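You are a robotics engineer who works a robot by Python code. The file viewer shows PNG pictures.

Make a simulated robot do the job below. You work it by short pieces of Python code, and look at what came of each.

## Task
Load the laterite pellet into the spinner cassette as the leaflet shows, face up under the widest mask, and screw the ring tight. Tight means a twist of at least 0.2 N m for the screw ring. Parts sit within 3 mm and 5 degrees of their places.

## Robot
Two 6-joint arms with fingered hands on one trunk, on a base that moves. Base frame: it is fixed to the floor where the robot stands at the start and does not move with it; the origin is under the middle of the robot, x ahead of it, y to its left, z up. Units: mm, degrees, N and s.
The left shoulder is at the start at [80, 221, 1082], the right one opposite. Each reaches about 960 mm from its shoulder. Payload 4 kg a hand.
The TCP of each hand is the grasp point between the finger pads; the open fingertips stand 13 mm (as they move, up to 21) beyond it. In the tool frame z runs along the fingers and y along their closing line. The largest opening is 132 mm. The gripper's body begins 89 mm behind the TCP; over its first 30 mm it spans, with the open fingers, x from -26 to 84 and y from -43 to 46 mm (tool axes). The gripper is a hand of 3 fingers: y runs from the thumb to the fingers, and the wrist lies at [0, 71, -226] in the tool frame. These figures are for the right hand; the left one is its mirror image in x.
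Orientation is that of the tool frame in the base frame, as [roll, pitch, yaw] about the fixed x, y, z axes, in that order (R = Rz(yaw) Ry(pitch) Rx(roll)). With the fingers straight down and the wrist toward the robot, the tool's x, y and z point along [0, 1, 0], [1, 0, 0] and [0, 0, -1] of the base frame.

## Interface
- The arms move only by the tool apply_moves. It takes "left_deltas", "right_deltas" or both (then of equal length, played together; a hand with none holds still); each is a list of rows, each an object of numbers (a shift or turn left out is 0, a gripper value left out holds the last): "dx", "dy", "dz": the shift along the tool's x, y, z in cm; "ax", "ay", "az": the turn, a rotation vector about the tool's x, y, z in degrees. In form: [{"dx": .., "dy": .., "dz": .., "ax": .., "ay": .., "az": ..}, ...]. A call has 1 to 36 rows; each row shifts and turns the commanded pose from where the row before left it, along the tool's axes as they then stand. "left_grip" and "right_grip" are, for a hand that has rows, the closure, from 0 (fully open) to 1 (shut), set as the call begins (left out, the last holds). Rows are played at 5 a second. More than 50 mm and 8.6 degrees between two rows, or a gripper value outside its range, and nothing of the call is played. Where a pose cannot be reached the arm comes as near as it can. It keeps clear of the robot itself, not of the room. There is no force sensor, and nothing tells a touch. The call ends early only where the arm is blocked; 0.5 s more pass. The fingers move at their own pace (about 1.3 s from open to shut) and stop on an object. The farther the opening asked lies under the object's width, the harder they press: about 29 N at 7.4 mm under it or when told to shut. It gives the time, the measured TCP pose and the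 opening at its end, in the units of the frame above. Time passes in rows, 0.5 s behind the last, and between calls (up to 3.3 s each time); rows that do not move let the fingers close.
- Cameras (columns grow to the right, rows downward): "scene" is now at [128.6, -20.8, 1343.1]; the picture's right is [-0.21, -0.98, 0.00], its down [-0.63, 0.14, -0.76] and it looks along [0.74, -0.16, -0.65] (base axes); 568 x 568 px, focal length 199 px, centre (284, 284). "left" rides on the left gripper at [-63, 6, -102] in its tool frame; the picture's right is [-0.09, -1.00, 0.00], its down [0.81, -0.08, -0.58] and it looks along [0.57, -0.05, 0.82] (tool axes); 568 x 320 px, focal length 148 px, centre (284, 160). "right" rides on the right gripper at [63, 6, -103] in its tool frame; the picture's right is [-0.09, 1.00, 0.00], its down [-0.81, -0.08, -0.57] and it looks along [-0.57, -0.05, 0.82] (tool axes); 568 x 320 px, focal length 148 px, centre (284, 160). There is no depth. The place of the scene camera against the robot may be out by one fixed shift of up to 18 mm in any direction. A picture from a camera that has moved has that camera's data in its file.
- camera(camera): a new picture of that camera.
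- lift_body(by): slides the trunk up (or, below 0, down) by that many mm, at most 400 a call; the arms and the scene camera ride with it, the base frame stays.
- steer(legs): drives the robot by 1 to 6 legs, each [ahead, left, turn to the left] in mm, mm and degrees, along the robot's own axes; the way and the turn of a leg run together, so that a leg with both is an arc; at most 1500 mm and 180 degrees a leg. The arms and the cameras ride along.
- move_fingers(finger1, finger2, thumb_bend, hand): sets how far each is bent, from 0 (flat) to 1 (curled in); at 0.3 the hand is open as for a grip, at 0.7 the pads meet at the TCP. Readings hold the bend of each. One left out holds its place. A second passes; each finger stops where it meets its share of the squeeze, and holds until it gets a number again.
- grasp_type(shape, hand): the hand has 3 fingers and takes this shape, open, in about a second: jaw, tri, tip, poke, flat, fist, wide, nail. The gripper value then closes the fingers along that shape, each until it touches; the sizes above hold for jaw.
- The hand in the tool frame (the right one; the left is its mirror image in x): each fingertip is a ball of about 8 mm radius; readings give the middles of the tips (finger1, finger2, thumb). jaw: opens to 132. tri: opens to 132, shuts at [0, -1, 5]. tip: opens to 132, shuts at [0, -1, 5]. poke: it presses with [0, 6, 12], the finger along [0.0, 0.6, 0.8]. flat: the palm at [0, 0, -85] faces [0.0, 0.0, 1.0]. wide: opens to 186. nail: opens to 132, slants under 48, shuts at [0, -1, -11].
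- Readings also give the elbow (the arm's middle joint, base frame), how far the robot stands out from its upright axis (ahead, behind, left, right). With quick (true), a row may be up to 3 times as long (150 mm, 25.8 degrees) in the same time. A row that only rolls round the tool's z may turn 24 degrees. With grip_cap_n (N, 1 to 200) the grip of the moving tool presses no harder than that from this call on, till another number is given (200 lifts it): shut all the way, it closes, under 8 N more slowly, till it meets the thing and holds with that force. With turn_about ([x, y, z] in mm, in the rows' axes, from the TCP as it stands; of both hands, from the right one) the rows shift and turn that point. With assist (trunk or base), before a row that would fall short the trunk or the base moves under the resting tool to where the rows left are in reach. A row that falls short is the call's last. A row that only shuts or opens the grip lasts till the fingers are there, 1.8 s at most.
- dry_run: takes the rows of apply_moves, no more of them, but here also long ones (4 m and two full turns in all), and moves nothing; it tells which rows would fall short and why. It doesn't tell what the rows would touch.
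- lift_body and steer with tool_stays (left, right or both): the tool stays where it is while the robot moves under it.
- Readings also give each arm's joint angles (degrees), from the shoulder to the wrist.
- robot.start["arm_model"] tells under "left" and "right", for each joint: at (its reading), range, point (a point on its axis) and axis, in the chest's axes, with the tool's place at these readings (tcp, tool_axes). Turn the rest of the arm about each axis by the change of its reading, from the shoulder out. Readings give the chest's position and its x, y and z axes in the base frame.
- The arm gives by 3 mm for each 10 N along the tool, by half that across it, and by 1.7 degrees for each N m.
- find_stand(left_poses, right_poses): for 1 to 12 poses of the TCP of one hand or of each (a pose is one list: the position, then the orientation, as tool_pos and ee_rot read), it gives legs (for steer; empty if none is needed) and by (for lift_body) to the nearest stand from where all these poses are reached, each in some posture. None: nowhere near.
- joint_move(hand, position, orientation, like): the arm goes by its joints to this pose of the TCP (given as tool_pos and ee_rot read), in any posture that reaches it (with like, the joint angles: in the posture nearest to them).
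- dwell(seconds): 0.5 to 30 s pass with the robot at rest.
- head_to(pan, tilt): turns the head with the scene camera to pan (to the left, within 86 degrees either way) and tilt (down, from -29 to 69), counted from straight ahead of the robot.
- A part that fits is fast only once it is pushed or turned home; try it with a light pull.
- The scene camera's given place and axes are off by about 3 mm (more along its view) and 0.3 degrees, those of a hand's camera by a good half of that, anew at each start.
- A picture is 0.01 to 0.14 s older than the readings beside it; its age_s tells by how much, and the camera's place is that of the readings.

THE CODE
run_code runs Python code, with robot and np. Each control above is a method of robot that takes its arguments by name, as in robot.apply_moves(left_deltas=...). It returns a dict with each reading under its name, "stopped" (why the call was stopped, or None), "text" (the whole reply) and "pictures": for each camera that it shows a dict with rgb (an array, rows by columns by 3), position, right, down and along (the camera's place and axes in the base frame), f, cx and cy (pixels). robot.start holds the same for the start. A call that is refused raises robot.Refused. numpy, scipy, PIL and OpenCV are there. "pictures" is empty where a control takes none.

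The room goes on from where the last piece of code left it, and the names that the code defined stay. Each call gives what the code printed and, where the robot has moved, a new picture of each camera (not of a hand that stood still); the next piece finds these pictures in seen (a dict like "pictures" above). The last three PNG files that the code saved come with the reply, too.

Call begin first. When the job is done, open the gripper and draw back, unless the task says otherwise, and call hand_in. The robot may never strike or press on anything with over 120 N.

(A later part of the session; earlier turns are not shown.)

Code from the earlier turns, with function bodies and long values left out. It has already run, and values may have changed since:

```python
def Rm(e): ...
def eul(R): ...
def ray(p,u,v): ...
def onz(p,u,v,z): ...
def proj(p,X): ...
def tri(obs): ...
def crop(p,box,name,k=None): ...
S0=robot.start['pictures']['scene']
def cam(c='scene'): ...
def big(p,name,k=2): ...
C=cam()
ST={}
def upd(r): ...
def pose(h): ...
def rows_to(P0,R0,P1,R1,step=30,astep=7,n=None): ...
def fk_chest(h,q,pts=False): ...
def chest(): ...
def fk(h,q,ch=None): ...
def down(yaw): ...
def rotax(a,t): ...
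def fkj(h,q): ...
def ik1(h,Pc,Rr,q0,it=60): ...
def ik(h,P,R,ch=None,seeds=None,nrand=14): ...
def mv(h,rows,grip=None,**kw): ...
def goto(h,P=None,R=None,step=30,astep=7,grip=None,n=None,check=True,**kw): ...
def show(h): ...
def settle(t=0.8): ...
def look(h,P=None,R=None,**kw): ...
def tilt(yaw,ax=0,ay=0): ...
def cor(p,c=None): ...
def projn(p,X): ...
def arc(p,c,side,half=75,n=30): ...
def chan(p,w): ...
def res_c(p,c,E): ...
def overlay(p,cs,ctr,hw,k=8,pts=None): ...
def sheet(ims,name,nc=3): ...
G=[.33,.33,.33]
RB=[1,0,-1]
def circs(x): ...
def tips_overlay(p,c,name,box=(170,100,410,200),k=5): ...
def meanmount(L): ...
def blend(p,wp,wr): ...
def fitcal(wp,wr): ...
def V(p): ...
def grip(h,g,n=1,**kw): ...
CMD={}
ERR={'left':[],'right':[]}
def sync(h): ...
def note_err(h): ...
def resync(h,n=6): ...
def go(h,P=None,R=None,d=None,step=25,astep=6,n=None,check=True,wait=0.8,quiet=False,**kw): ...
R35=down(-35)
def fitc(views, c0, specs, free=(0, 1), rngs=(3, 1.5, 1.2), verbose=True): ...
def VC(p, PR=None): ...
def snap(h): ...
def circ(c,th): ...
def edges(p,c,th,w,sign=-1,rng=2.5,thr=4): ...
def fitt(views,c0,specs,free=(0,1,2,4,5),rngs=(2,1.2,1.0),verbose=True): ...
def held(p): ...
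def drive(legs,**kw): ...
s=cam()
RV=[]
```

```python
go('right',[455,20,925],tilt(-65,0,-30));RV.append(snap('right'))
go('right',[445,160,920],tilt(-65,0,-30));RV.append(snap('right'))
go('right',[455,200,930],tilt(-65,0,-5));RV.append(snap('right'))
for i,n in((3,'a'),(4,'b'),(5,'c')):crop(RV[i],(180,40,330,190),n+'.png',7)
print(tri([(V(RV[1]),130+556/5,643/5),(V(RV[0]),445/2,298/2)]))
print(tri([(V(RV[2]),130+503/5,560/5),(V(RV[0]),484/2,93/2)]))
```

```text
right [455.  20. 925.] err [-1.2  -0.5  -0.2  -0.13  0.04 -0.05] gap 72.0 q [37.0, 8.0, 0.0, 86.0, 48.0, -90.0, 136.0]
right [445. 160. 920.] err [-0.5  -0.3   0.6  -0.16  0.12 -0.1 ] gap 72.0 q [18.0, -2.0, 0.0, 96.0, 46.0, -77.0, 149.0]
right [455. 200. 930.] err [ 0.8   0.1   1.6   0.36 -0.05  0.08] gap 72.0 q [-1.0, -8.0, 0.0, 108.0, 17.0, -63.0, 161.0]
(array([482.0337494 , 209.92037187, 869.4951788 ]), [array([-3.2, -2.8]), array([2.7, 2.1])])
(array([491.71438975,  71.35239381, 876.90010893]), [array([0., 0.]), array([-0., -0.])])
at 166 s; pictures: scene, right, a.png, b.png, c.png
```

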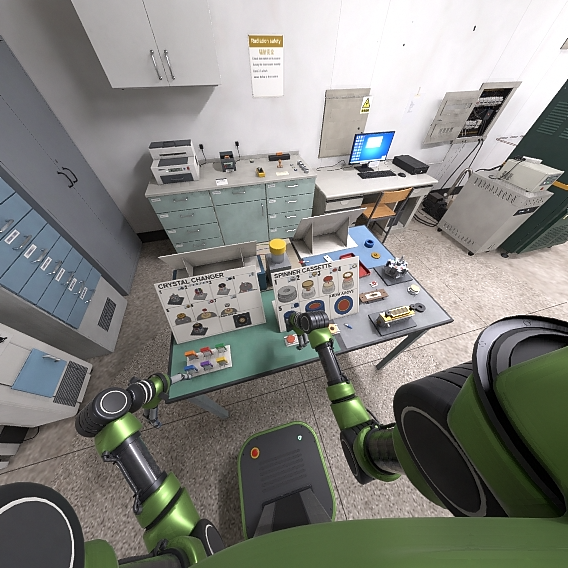

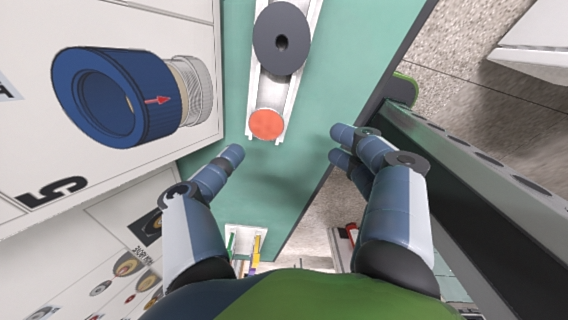

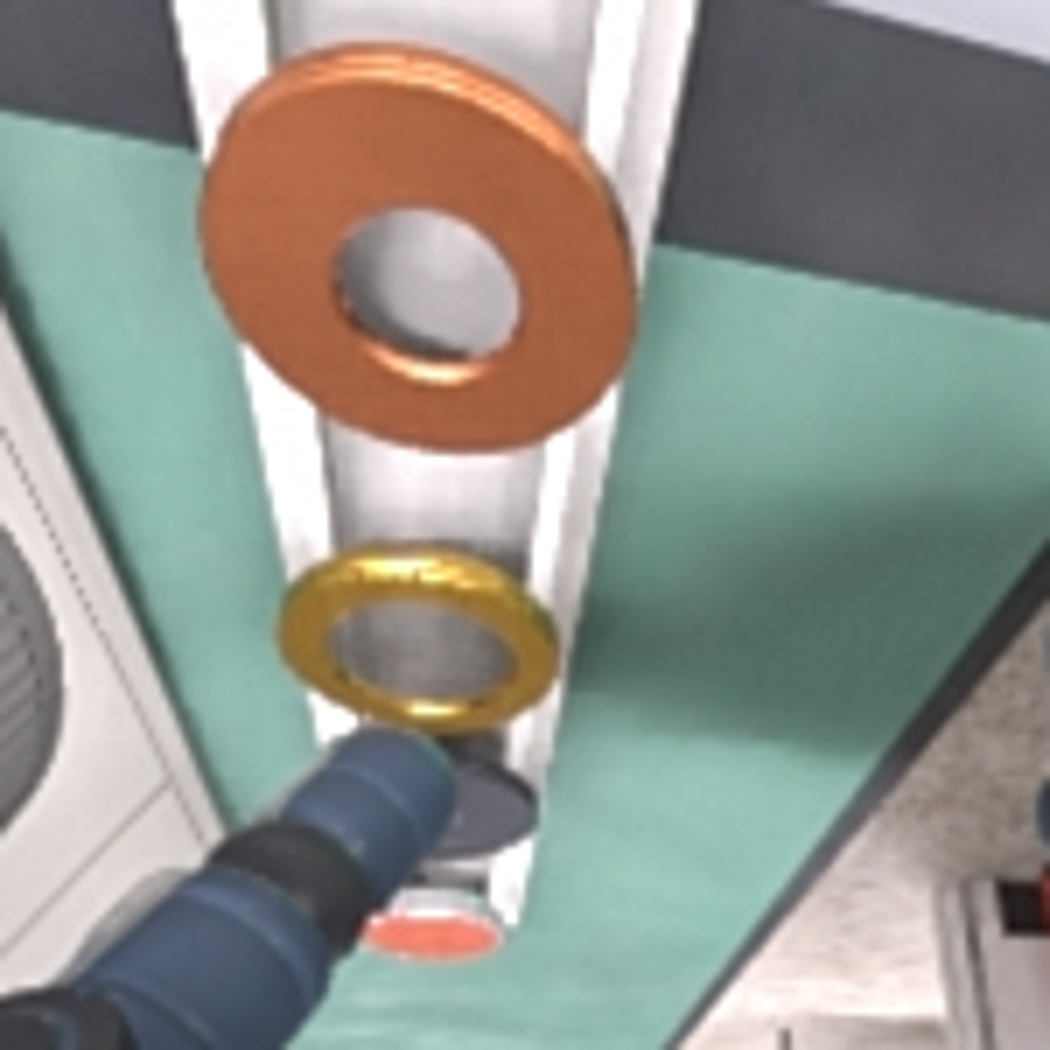

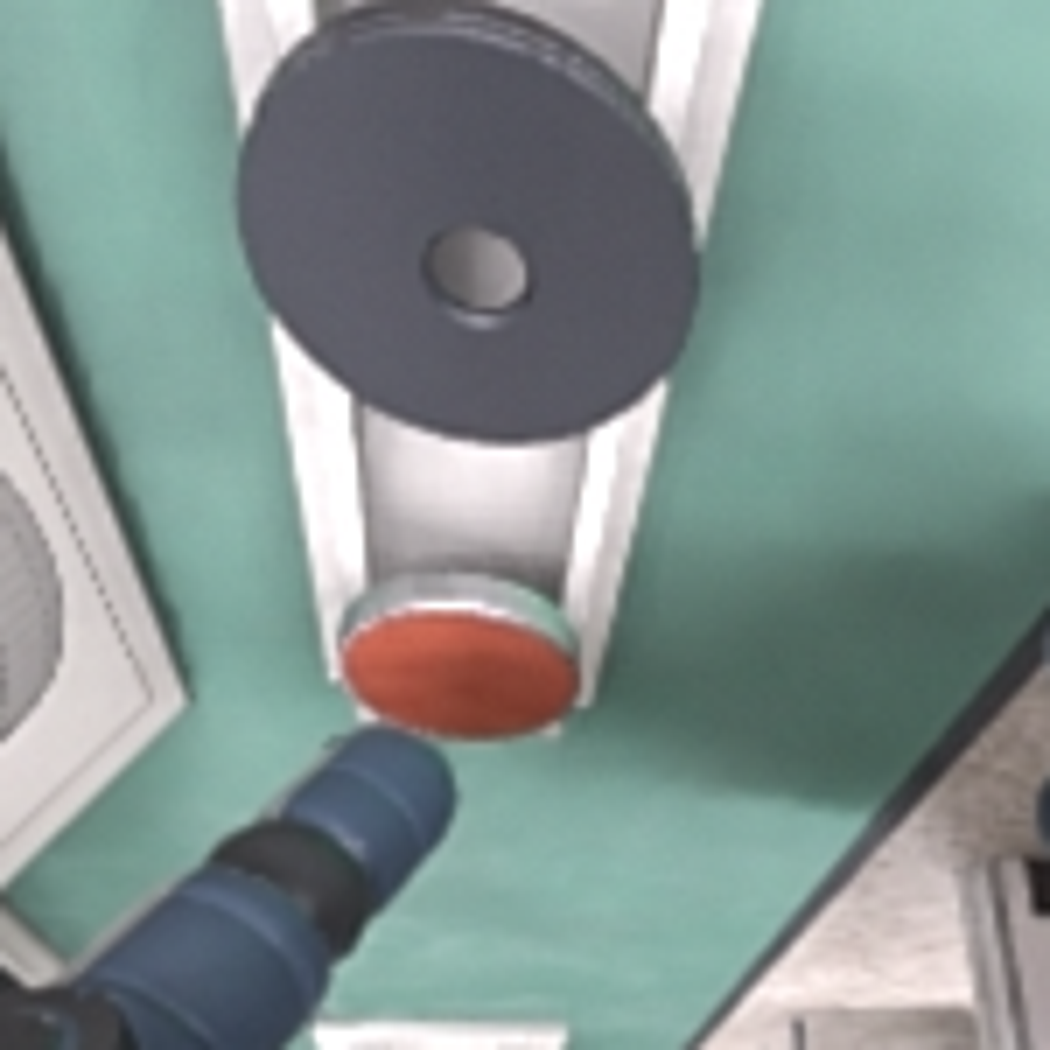

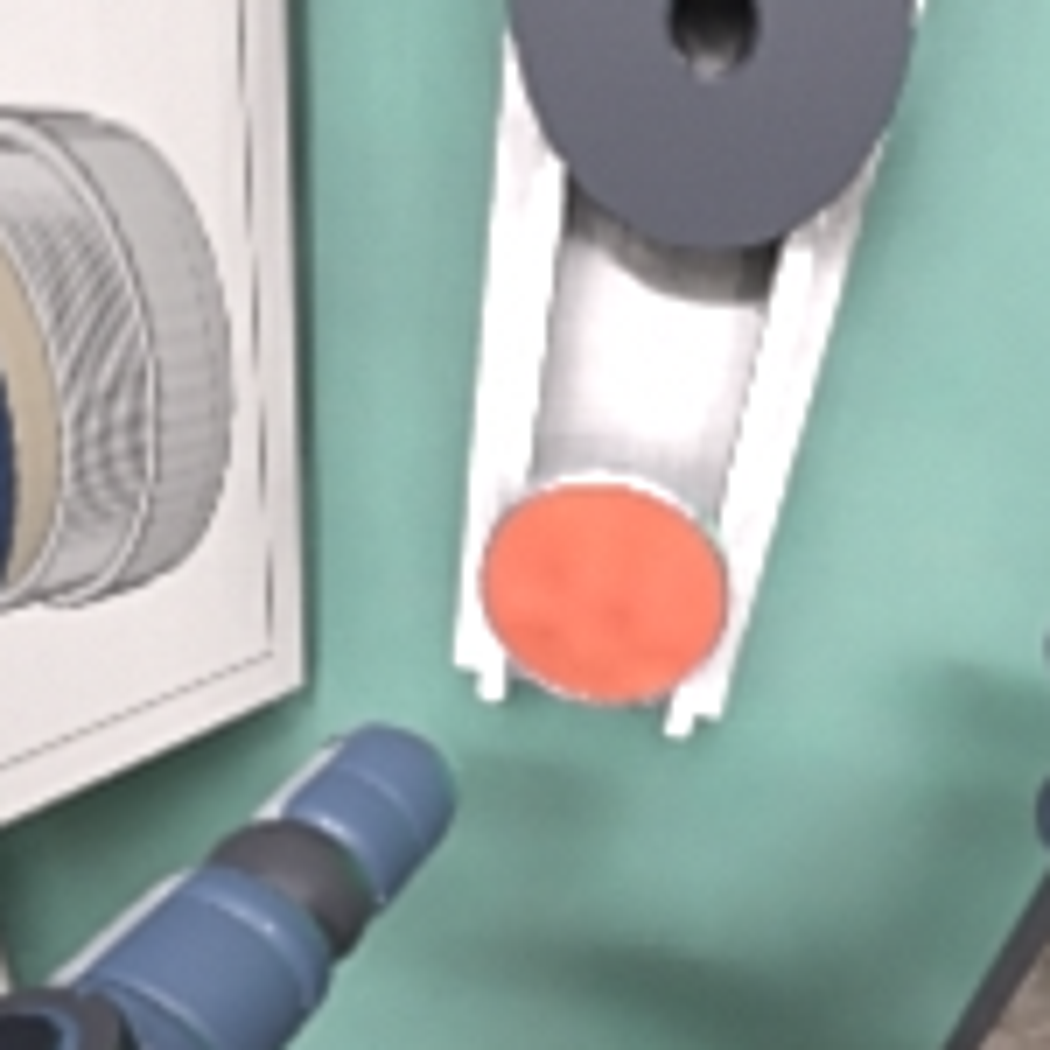

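```python
RG=[1,-1,0]
X,e=tri([(V(RV[1]),130+556/5,643/5),(V(RV[4]),180+460/7,40+674/7),(V(RV[5]),180+604/7,40+592/7),(V(RV[3]),180+432/7,40+935/7)]);print(X,e)
SP_PE=[(0,None,'all',0,RG,-1,8)]
pe=fitc([V(RV[i]) for i in(1,4,5,3)],[*X,19.5],SP_PE,free=(0,1,2,3))
YB=[.5,.5,-1]
X,e=tri([(V(RV[2]),130+503/5,560/5),(V(RV[0]),484/2,93/2),(V(RV[3]),180+420/7,40+648/7)]);print(X,e)
SP_M=[(0,None,'far',90,YB,-1,8),(-3,None,'near',70,YB,-1,8),(0,15.2,'near',70,YB,1,8),(-3,15.2,'far',60,YB,1,8)]
mk=fitc([V(RV[i]) for i in(0,2,3)],[*X,23],SP_M,free=(0,1,2,3))
ims=[overlay(V(RV[i]),[pe,[pe[0],pe[1],pe[2]-5,pe[3]+.5],[pe[0],pe[1],pe[2]-7,pe[3]+.5]],pe[:3],26,10) for i in(4,5,3)]
ims+=[overlay(V(RV[i]),[mk,[mk[0],mk[1],mk[2]-3,mk[3]],[*mk[:3],15.2],[mk[0],mk[1],mk[2]-3,15.2]],mk[:3],26,10) for i in(2,3,0)]
sheet(ims,'a.png',3)
for u,v in((478,697),(503,700),(668,733),(692,737)):print(onz(V(RV[5]),180+u/7,40+v/7,pe[2]-6).round(1))
print(tri([(V(RV[5]),180+680/7,40+735/7),(V(RV[4]),180+550/7,40+738/7),(V(RV[1]),130+612/5,744/5)]))
```

```text
[475.54828951 207.72726039 877.85934305] [array([0.8, 0.4]), array([-1.1, -0.1]), array([ 0.5, -0.2]), array([-0.2,  0.1])]
fit [475.65 208.92 878.38  19.11] n 182 med 0.24
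[491.71405125  71.49584123 875.91907238] [array([ 0.3, -0.1]), array([0.2, 0.2]), array([-0.3,  0.1])]
fit [491.07  72.88 876.72  23.23] n 268 med 0.37
[491.5 238.1 872.4]
[487.2 237.3 872.4]
[457.3 234.2 872.4]
[452.9 233.6 872.4]
(array([454.8778202 , 233.23244552, 872.43064192]), [array([ 0.4, -0.3]), array([-0.6,  0. ]), array([0.2, 0.4])])
at 166 s; pictures: a.png
```

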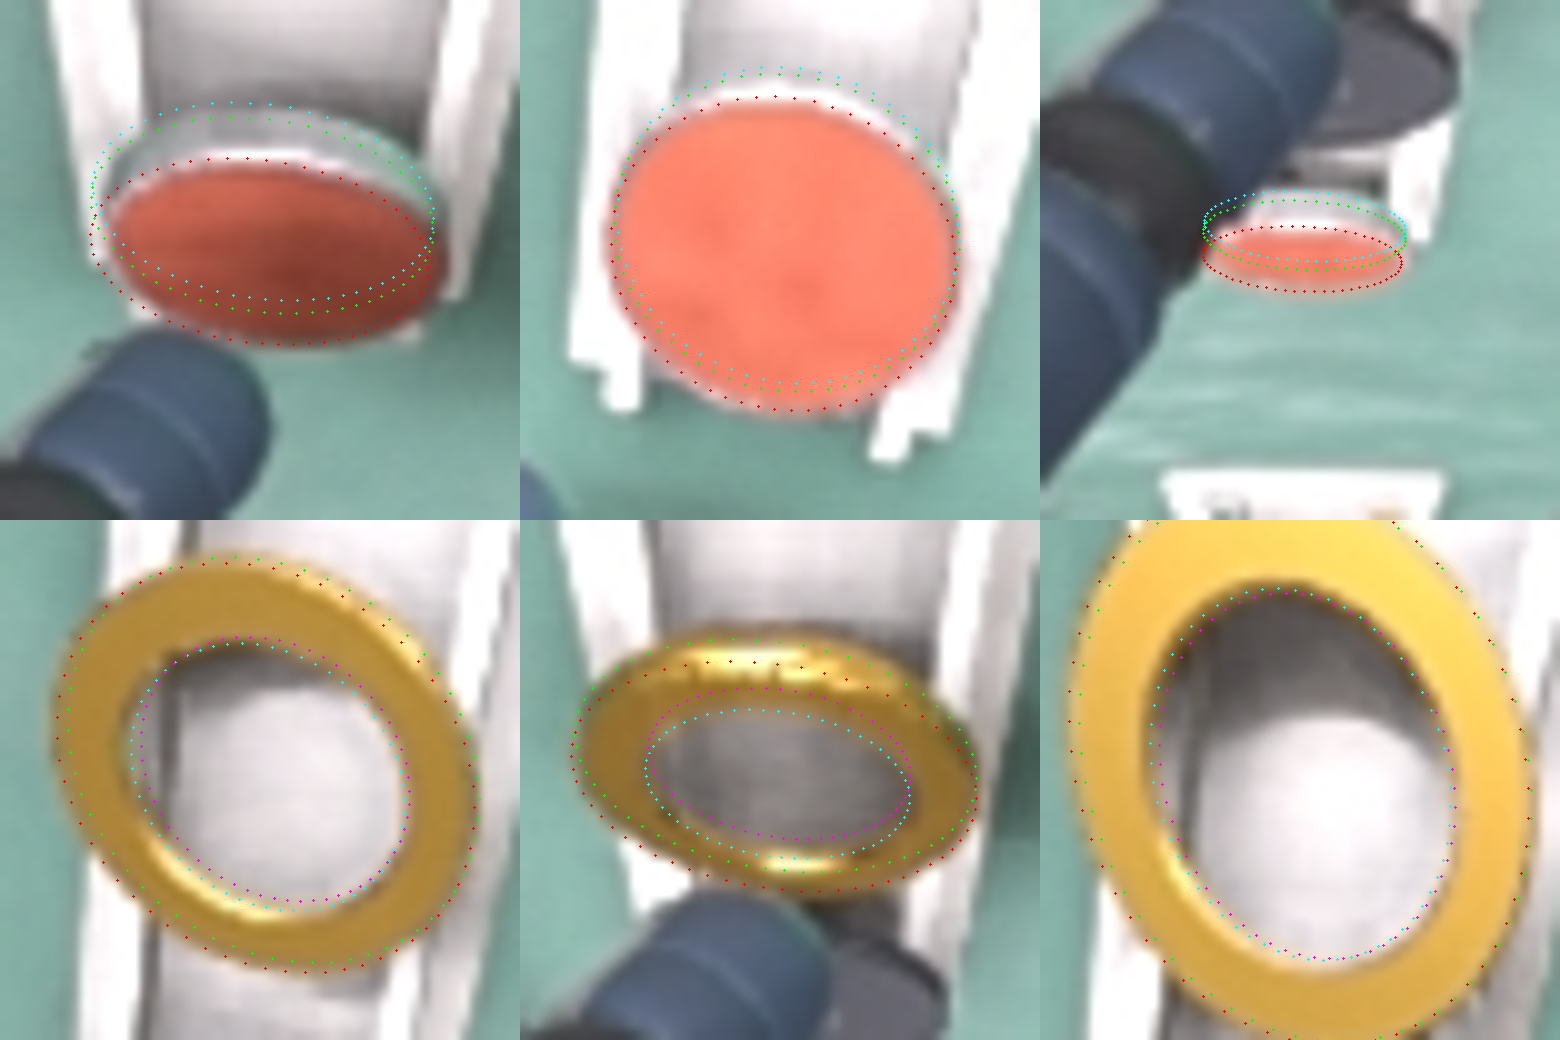

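```python
LB,e=tri([(V(RV[5]),180+303/7,40+683/7),(V(RV[4]),180+188/7,40+697/7),(V(RV[1]),130+360/5,693/5),(V(RV[0]),393/2,320/2)]);print('leaflet corner',LB.round(1),e)
for p,u,v in((RV[5],180+283/7,40+5/7),(RV[2],130+283/5,20/5),(RV[2],130+310/5,850/5)):print(onz(V(p),u,v,LB[2]).round(1))
# a point high on the leaflet's left edge
X,e=tri([(V(RV[0]),112/2,400/2),(V(RV[5]),62,192)]);print('5',X.round(),e)
grip('right',.58,5);settle();p=snap('right');print(ST['right_finger_gap'],ST['right_fingertips'])
q=VC(p,(np.zeros(3),np.eye(3)))
crop(p,(140,120,300,300),'a.png',6)
def onx(q,u,v,x):
    o,d=ray(q,u,v);return o+d*(x-o[0])/d[0]
for u,v in((160,198),(165,215),(163,260),(190,172),(215,155)):print((u,v),onx(q,u,v,0).round(),onx(q,u,v,10).round())
print('cabinet',onz(s,185/2,742/2,0).round(),onz(s,70/2,850/2,0).round(),onz(s,225/2,705/2,0).round())
```

```text
leaflet corner [522.6 252.  863.4] [array([0.4, 0. ]), array([-1.2,  0.2]), array([0.3, 0.2]), array([ 0.4, -0. ])]
[534.1 151.8 863.4]
[550.1   0.8 863.4]
[528.7 193.2 863.4]
5 [641. 305. 945.] [array([ 2.6, -2.2]), array([-3. ,  2.9])]
55.1 [[11.9, 35.0, 4.3], [-12.1, 35.9, 5.0], [-0.5, -37.4, 4.7]]
(160, 198) [  0. -82. -42.] [ 10. -69. -51.]
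(165, 215) [  0. -69. -55.] [ 10. -58. -62.]
(163, 260) [  0. -54. -78.] [ 10. -45. -82.]
(190, 172) [  0. -75. -16.] [ 10. -63. -30.]
(215, 155) [  0. -64.   6.] [ 10. -54. -11.]
cabinet [ 848. 1817.    0.] [ 511. 2060.    0.] [ 991. 1711.    0.]
at 169 s; pictures: scene, right, a.png
```

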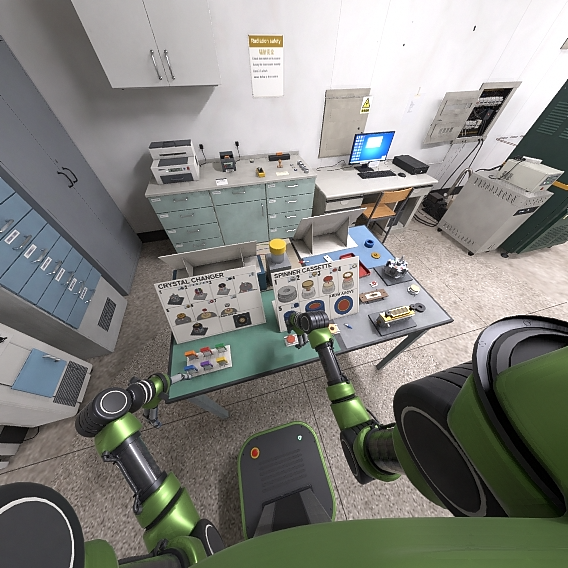

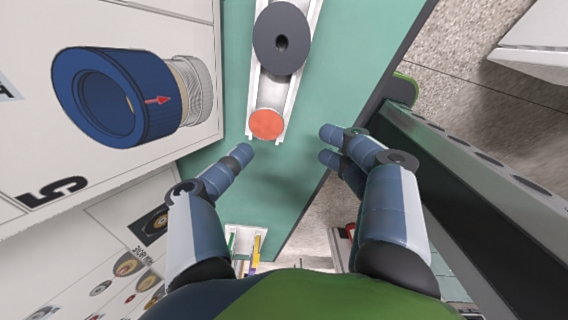

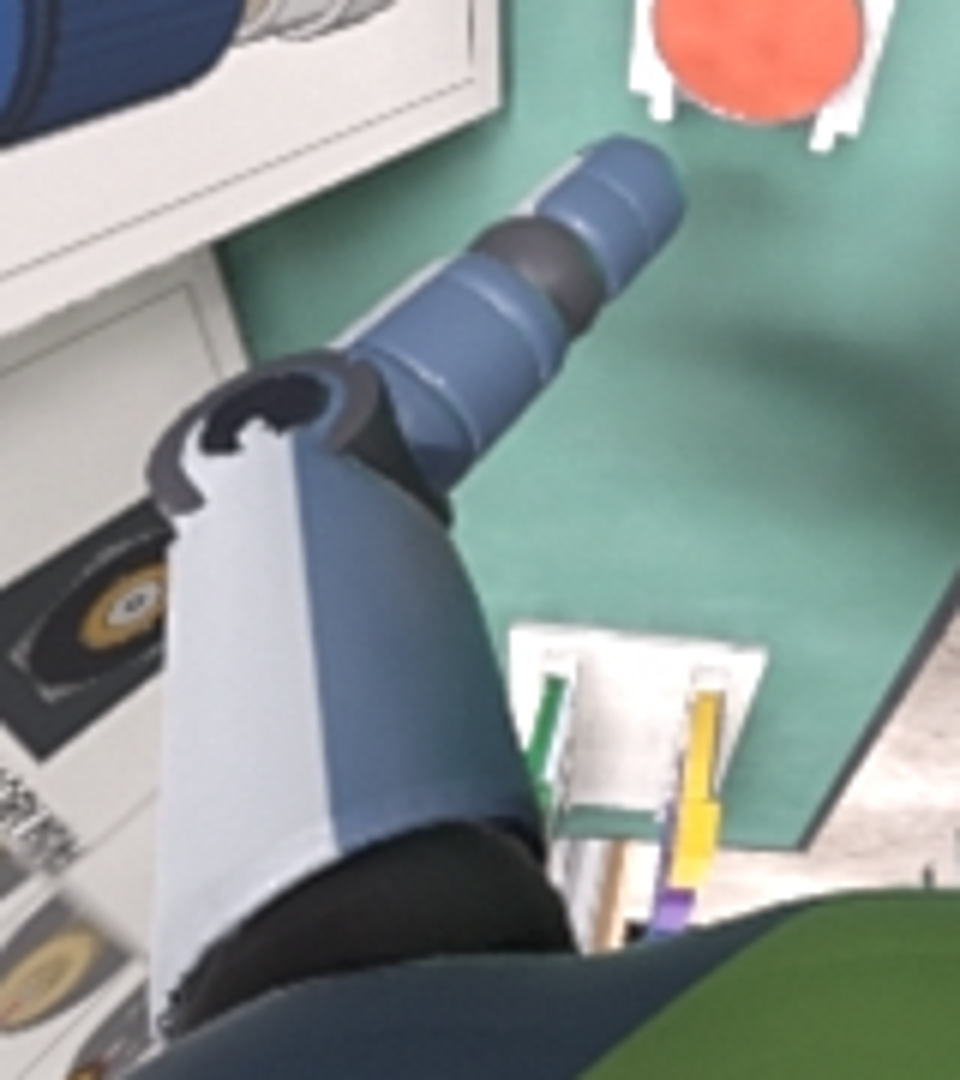

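```python
go('right',[430,150,960],down(-60),wait=0)
drive([[0,190,0]]);show('right')
RP=down(-83.6);PE=pe[:3].copy()
go('right',[455,215,950],RP)
go('right',[PE[0],PE[1],935],RP);a=snap('right')
go('right',d=[0,0,-15]);b=snap('right')
go('right',d=[0,0,-12]);c_=snap('right')
for p in(a,b,c_):fitc([V(p)],pe,SP_PE);fitc([VC(p)],pe,SP_PE)
fitc([VC(p) for p in(a,b,c_)],pe,SP_PE,free=(0,1,2))
```

```text
None [-50.8, 515.0, 5.2]
right [411.5, 340.3, 960.0] [-179.8, -0.1, -60.1] gap 55.2 [4.6, -11.9, 0.0, 117.1, 19.5, -69.8, 150.0] t 172.7
right [455. 215. 950.] err [ 0.2 -0.5 -0.1 -0.   0.   0.1] gap 55.2 q [21.0, -5.0, 0.0, 108.0, 15.0, -67.0, 157.0]
right [475.6 208.9 935. ] err [ 0.85 -0.82  0.7   0.   -0.    0.  ] gap 55.2 q [21.0, -2.0, 0.0, 103.0, 16.0, -64.0, 156.0]
right [475.6 208.9 920. ] err [ 2.25 -0.22  1.2   0.   -0.    0.  ] gap 55.2 q [21.0, -2.0, 0.0, 100.0, 16.0, -62.0, 155.0]
right [475.6 208.9 908. ] err [ 1.95 -0.72  1.1   0.   -0.    0.  ] gap 55.2 q [21.0, -2.0, 0.0, 99.0, 16.0, -60.0, 154.0]
fit [475.32 207.64 878.38  19.11] n 48 med 0.09
fit [473.89 208.84 878.38  19.11] n 48 med 0.1
fit [474.53 208.91 878.38  19.11] n 48 med 0.1
fit [473.09 208.64 878.38  19.11] n 48 med 0.1
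fit [475.2  208.35 878.38  19.11] n 48 med 0.09
fit [473.12 208.7  878.38  19.11] n 48 med 0.1
fit [473.24 208.99 877.77  19.11] n 144 med 0.19
at 180 s; pictures: scene, right, left
```

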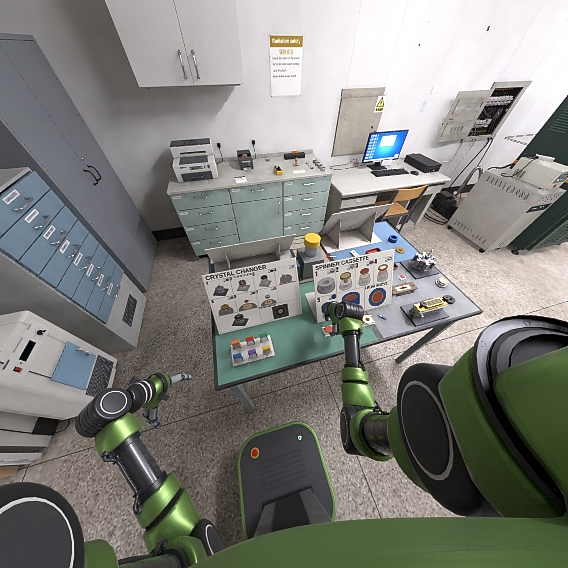

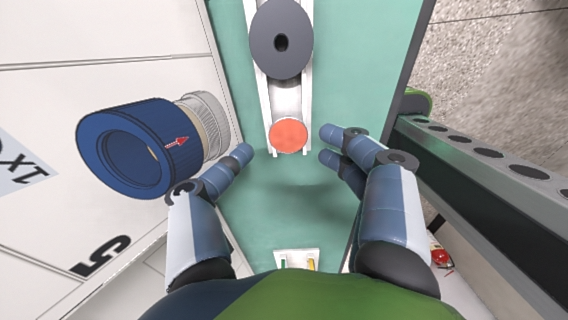

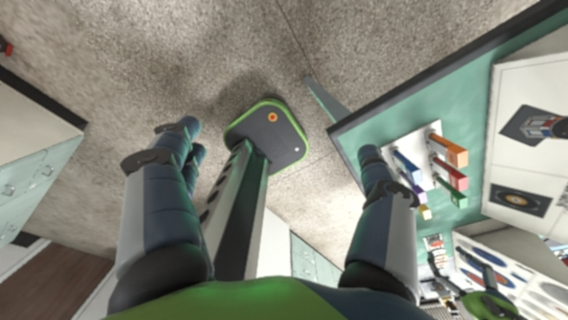

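```python
RP1=tilt(-83.6,-0.8,0);yv=RP[:,1]
T=np.array([473.2,208.9])+.5*yv[:2]
go('right',[*T,893],RP1,step=6);a=snap('right');c=fitc([VC(a)],[473.2,208.9,877.6,19.11],SP_PE);fitc([VC(a)],c,SP_PE,free=(0,1,2))
T=c[:2]+.5*yv[:2]
go('right',[*T,881.2],RP1,step=4);a=snap('right');c=fitc([VC(a)],c,SP_PE);fitc([VC(a)],c,SP_PE,free=(0,1,2))
print('in tool',RP1.T@(c[:3]-CMD['right'][0]),np.mean(ERR['right'],0))
overlay(VC(a),[c],c[:3],60,8).save('a.png')
```

```text
right [472.7 208.8 893. ] err [ 1.4   0.96  0.7   0.13 -0.29 -0.  ] gap 55.2 q [21.0, -2.0, 0.0, 96.0, 16.0, -58.0, 154.0]
fit [473.73 208.69 877.6   19.11] n 48 med 0.17
fit [473.76 208.27 878.48  19.11] n 48 med 0.05
right [473.2 208.6 881.2] err [ 0.56  0.86  0.6   0.13 -0.29 -0.  ] gap 55.2 q [21.0, -2.0, 0.0, 94.0, 17.0, -56.0, 153.0]
fit [474.38 208.18 877.6   19.11] n 48 med 0.15
fit [474.41 207.71 878.48  19.11] n 48 med 0.1
in tool [ 0.58389065 -1.13308964  3.584529  ] [ 1.20401479 -0.07569764  0.7         0.04427241 -0.09566114  0.0165794 ]
at 184 s; pictures: scene, right, a.png
```

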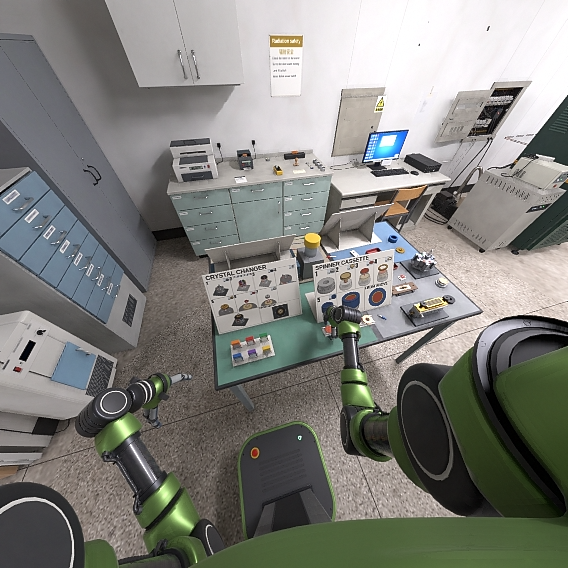

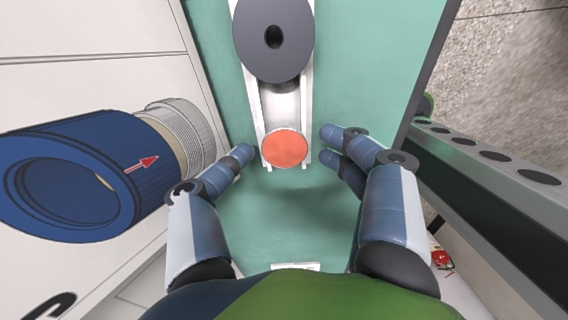

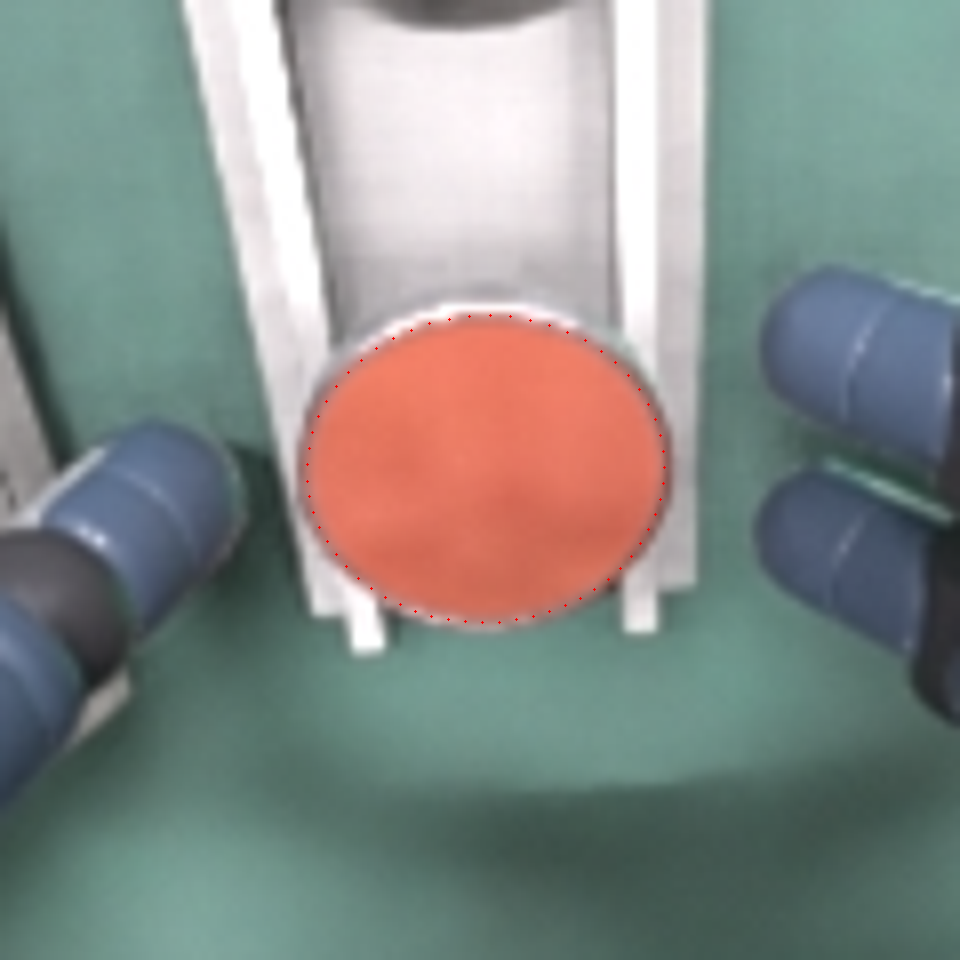

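```python
go('right',d=[.6,-.5,0],step=2,quiet=True)
r=grip('right',1,1,grip_cap_n=5);r=grip('right',1,5);print(r['right_finger_gap'],r['right_fingertips'])
def heldpe(p,z0=3.):
    P,R=p['cmd'];c=fitt([VC(p)],[*(P+R@[0,.5,z0]),19.11],SP_PE,rngs=(3,1.5,1),verbose=False);c3=fitt([VC(p)],[*c[:3],19.11],SP_PE,free=(0,1,2),verbose=False)
    print('held tool',(R.T@(c[:3]-P)).round(2),'tilt',c[4:].round(1),'| flat',(R.T@(c3[:3]-P)).round(2));return c3
heldpe(a);p=snap('right');c=heldpe(p);i1=overlay(VC(p),[c],c[:3],45,7)
go('right',d=[0,0,4],step=1.5);p=snap('right');c=heldpe(p);i2=overlay(VC(p),[c],c[:3],45,7)
settle(2);p=snap('right');c=heldpe(p)
sheet([i1,i2],'a.png',2)
```

```text
32.5 [[11.9, 24.3, 5.9], [-12.2, 25.5, 5.5], [0.1, -26.4, 3.5]]
held tool [ 1.   -1.13  2.79] tilt [0.2 0.8] | flat [ 1.06 -1.11  2.67]
held tool [-0.42  1.61  3.12] tilt [0.8 0.2] | flat [-0.22  1.62  2.73]
right [473.8 208.1 885.2] err [ 0.26  1.86 -0.5   0.13 -0.29 -0.  ] gap 32.0 q [21.0, -2.0, 0.0, 95.0, 17.0, -57.0, 153.0]
held tool [-0.5   1.62  3.4 ] tilt [ 0.3 -0.3] | flat [-0.45  1.61  3.31]
held tool [-0.52  1.63  3.52] tilt [ 0.5 -0.4] | flat [-0.37  1.62  3.23]
at 191 s; pictures: scene, right, a.png
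```

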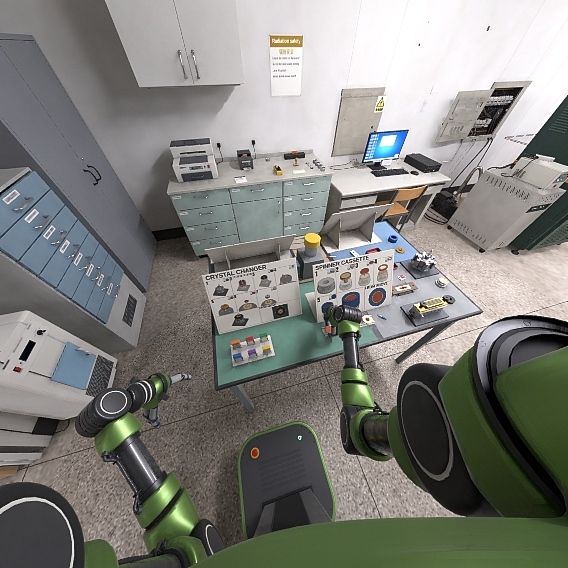

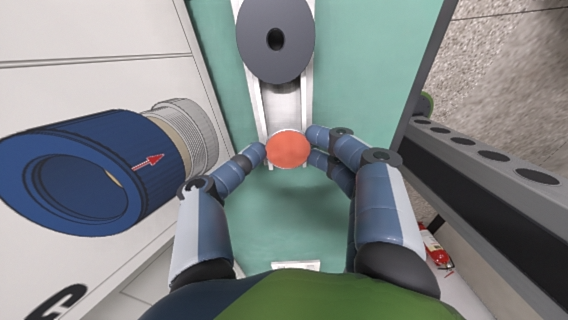

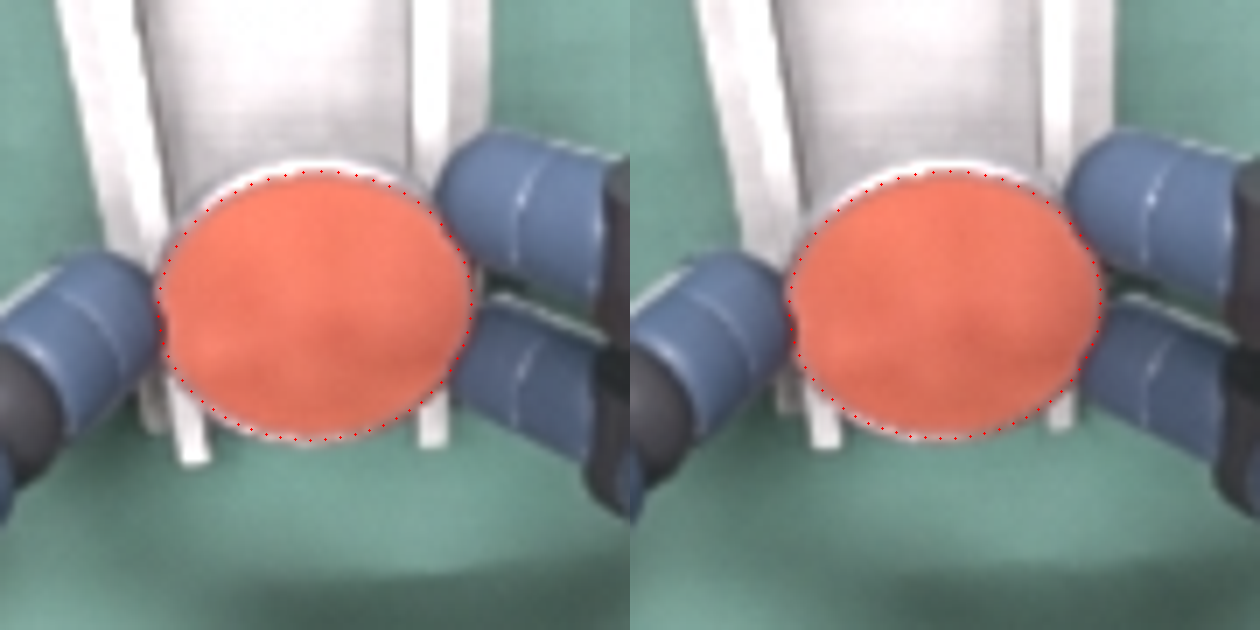

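```python
go('right',d=[0,0,4],step=2,wait=0)
for d in([1.5,-12,0],[-1.5,12,0],[-6,0,0],[6,0,0]):
    go('right',d=d,step=12,quiet=True);heldpe(snap('right'))
settle(4);heldpe(snap('right'));print(ST['right_finger_gap'],ST['right_fingertips'])
```

```text
held tool [-0.19  1.02  2.61] tilt [-1.9  0.7] | flat [-0.78  1.03  3.69]
held tool [-0.29  1.03  2.67] tilt [-1.1  1. ] | flat [-0.66  1.07  3.35]
held tool [-0.17  1.33  2.9 ] tilt [1.  0.4] | flat [0.15 1.34 2.28]
held tool [-0.22  1.33  3.01] tilt [0.9 0.5] | flat [0.04 1.36 2.48]
held tool [-0.23  1.14  2.97] tilt [1. 1.] | flat [0.06 1.17 2.43]
31.8 [[12.3, 24.1, 4.8], [-12.1, 23.9, 4.6], [0.1, -26.4, 3.5]]
at 202 s; pictures: scene, right
```

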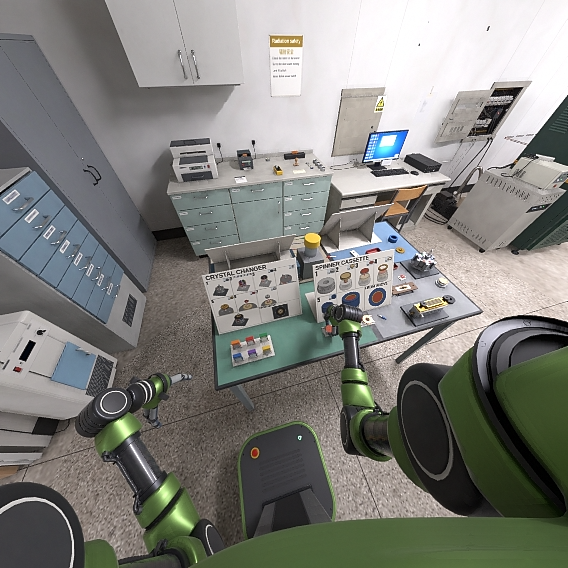

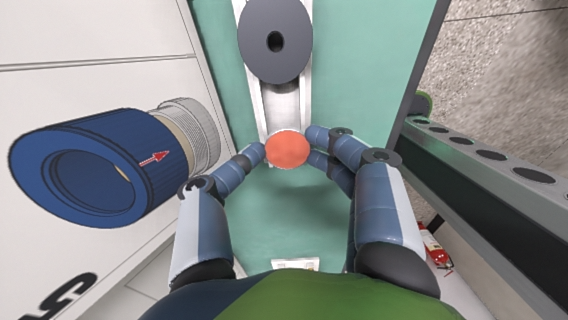

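```python
go('right',d=[-10,0,30],step=8,wait=0)
go('right',[420,215,1005],tilt(-60,-.8,0),step=15,astep=4);heldpe(snap('right'))
drive([[0,-835,0],[80,0,0]]);show('right');heldpe(snap('right'))
```

```text
right [ 420.  215. 1005.] err [-0.5 -0.3  0.5 -0.   0.  -0. ] gap 31.8 q [26.0, -5.0, 0.0, 118.0, 30.0, -87.0, 134.0]
held tool [-0.02  0.99  2.73] tilt [0.3 1.1] | flat [0.26 1.03 2.21]
None [97.3, -333.3, 4.2]
right [567.4, -635.9, 1005.9] [179.2, 0.0, -61.0] gap 31.8 [26.5, -5.1, 0.0, 118.6, 29.5, -86.7, 134.4] t 213.5
held tool [0.01 1.16 2.45] tilt [-0.5  0.7] | flat [0.   1.21 2.47]
at 214 s; pictures: scene, right, left
```

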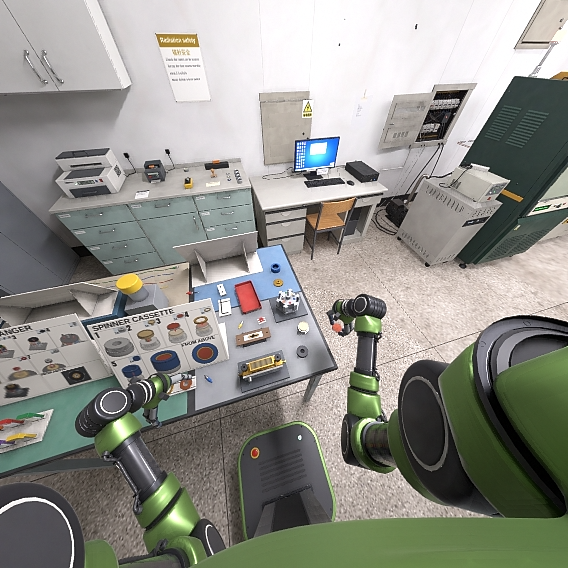

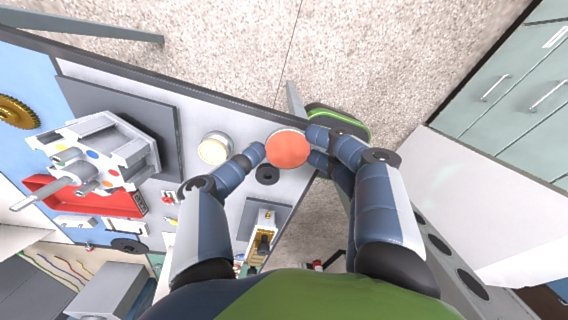

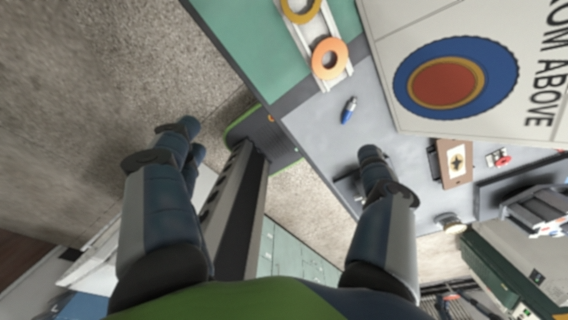

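```python
R1=tilt(-35,-.8,0);xv=R35[:,0];yv=R35[:,1]
PT=np.array([652.3,-522.1,895.])
go('right',[*(PT[:2]-45*xv[:2]),960],R1,step=15,astep=4)
SPP=[(0,None,'far',80,RB,-1),(-9.8,None,'near',60,RB,-1),(-.5,20.7,'all',0,[0,.5,.5],'dark',3)]
vs=[]
for off,z in((45,935),(42,918),(45,910)):
    go('right',[*(PT[:2]-off*xv[:2]),z],R1,step=8);p=snap('right');vs.append(p)
    c=fitt([VC(p)],[*PT,23.3],SPP,free=(0,1,2),rngs=(3,2,1));h=heldpe(p)
c=fitt([VC(p) for p in vs],[*PT,23.3],SPP,free=(0,1,2),rngs=(3,2,1))
print(np.mean(ERR['right'],0))
overlay(VC(p),[c,[*c[:3],20.7],h],(c[:3]+h[:3])/2,70,7).save('a.png')
```

```text
right [ 615.4 -496.3  960. ] err [ 0.26 -0.21  0.8   0.22 -0.03 -0.  ] gap 31.8 q [6.0, -0.0, 0.0, 106.0, 32.0, -82.0, 126.0]
right [ 615.4 -496.3  935. ] err [ 1.16  1.29 -0.5   0.22 -0.03 -0.  ] gap 33.2 q [6.0, -1.0, 0.0, 102.0, 33.0, -79.0, 124.0]
fit [ 651.76 -522.97  893.16   23.3     0.      0.  ] n [27, 30, 20] med 0.2
held tool [-0.61  1.55  2.99] tilt [-1.3  0.4] | flat [-0.8   1.6   3.34]
right [ 617.9 -498.   918. ] err [ 0.    1.41  0.3   0.22 -0.03 -0.  ] gap 33.2 q [6.0, -0.0, 0.0, 99.0, 33.0, -76.0, 122.0]
fit [ 650.75 -522.44  891.28   23.3     0.      0.  ] n [24, 30, 23] med 0.22
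held tool [-0.67  1.56  3.11] tilt [-1.3  0.5] | flat [-0.88  1.63  3.46]
right [ 615.4 -496.3  910. ] err [ 0.76  1.49  0.3   0.22 -0.03 -0.  ] gap 33.2 q [6.0, -1.0, 0.0, 98.0, 33.0, -75.0, 121.0]
fit [ 650.86 -521.77  891.88   23.3     0.      0.  ] n [23, 30, 23] med 0.23
held tool [-0.71  1.56  3.18] tilt [-1.2  0.4] | flat [-0.86  1.62  3.43]
fit [ 652.13 -523.14  894.95   23.3     0.      0.  ] n [27, 30, 20, 24, 3, 33, 22, 1, 60] med 0.38
[ 0.54747796  0.99424269  0.225       0.22118795 -0.03280014 -0.00017453]
at 223 s; pictures: scene, right, a.png
```

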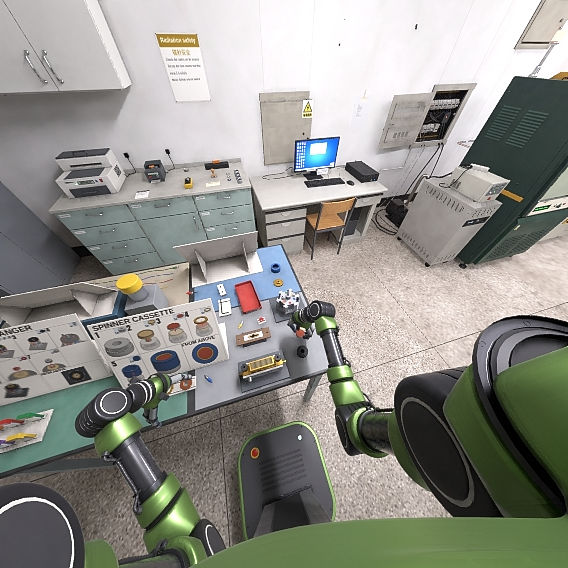

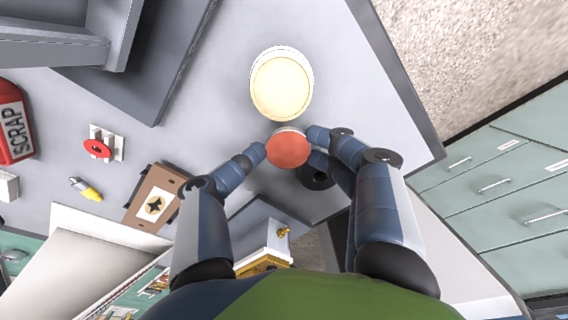

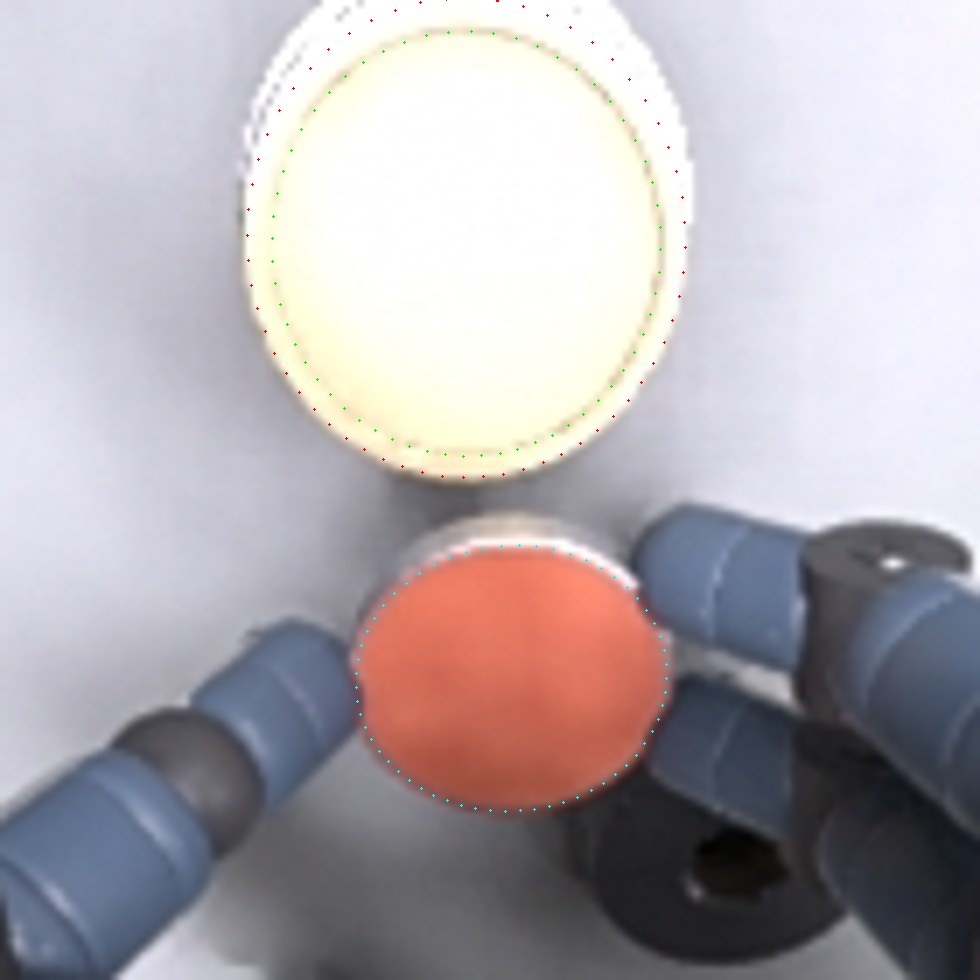

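```python
SPQ=[(0,None,'far',80,G,-1),(-.5,20.7,'all',0,[0,0,1],'dark',3)]
for p in vs:c=fitt([VC(p)],[652.1,-523.1,895,23.3],SPQ,free=(0,1),rngs=(2,1.2,1))
c=fitt([VC(p) for p in vs],[652.1,-523.1,895,23.3],SPQ,free=(0,1,2),rngs=(2,1.2,1))
c=fitt([VC(vs[-1])],[652.1,-523.1,895,23.3],SPQ,free=(0,1),rngs=(2,1.2,1))
off=R1@np.array([-.7,1.6,3.2])
go('right',d=[0,0,4],step=4,wait=0)
go('right',[c[0]-off[0],c[1]-off[1],914],step=8)
go('right',d=[0,0,-5],step=2);p=snap('right');h=heldpe(p)
PTC=c.copy()
overlay(VC(p),[c,[*c[:3],20.7],h,[c[0],c[1],c[2]-9.8,23.3]],c[:3],45,11).save('a.png');overlay(VC(p),[],c[:3],45,11).save('b.png')
```

```text
fit [ 652.95 -524.28  895.     23.3     0.      0.  ] n [30, 60] med 0.19
fit [ 652.36 -523.88  895.     23.3     0.      0.  ] n [30, 60] med 0.2
fit [ 652.24 -523.15  895.     23.3     0.      0.  ] n [30, 60] med 0.2
fit [ 652.56 -523.9   895.79   23.3     0.      0.  ] n [30, 48, 30, 60, 28, 47] med 0.31
fit [ 652.24 -523.15  895.     23.3     0.      0.  ] n [30, 60] med 0.2
right [ 653.8 -522.2  914. ] err [ 1.15  2.1   0.7   0.22 -0.03 -0.  ] gap 33.2 q [9.0, 5.0, 0.0, 92.0, 34.0, -77.0, 118.0]
right [ 653.8 -522.2  909. ] err [ 0.25  2.3  -0.2   0.22 -0.03 -0.  ] gap 33.2 q [9.0, 5.0, 0.0, 91.0, 34.0, -76.0, 118.0]
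held tool [-0.66  1.68  3.04] tilt [-1.4 -0.6] | flat [-1.1   1.72  3.83]
at 228 s; pictures: scene, right, a.png, b.png
```

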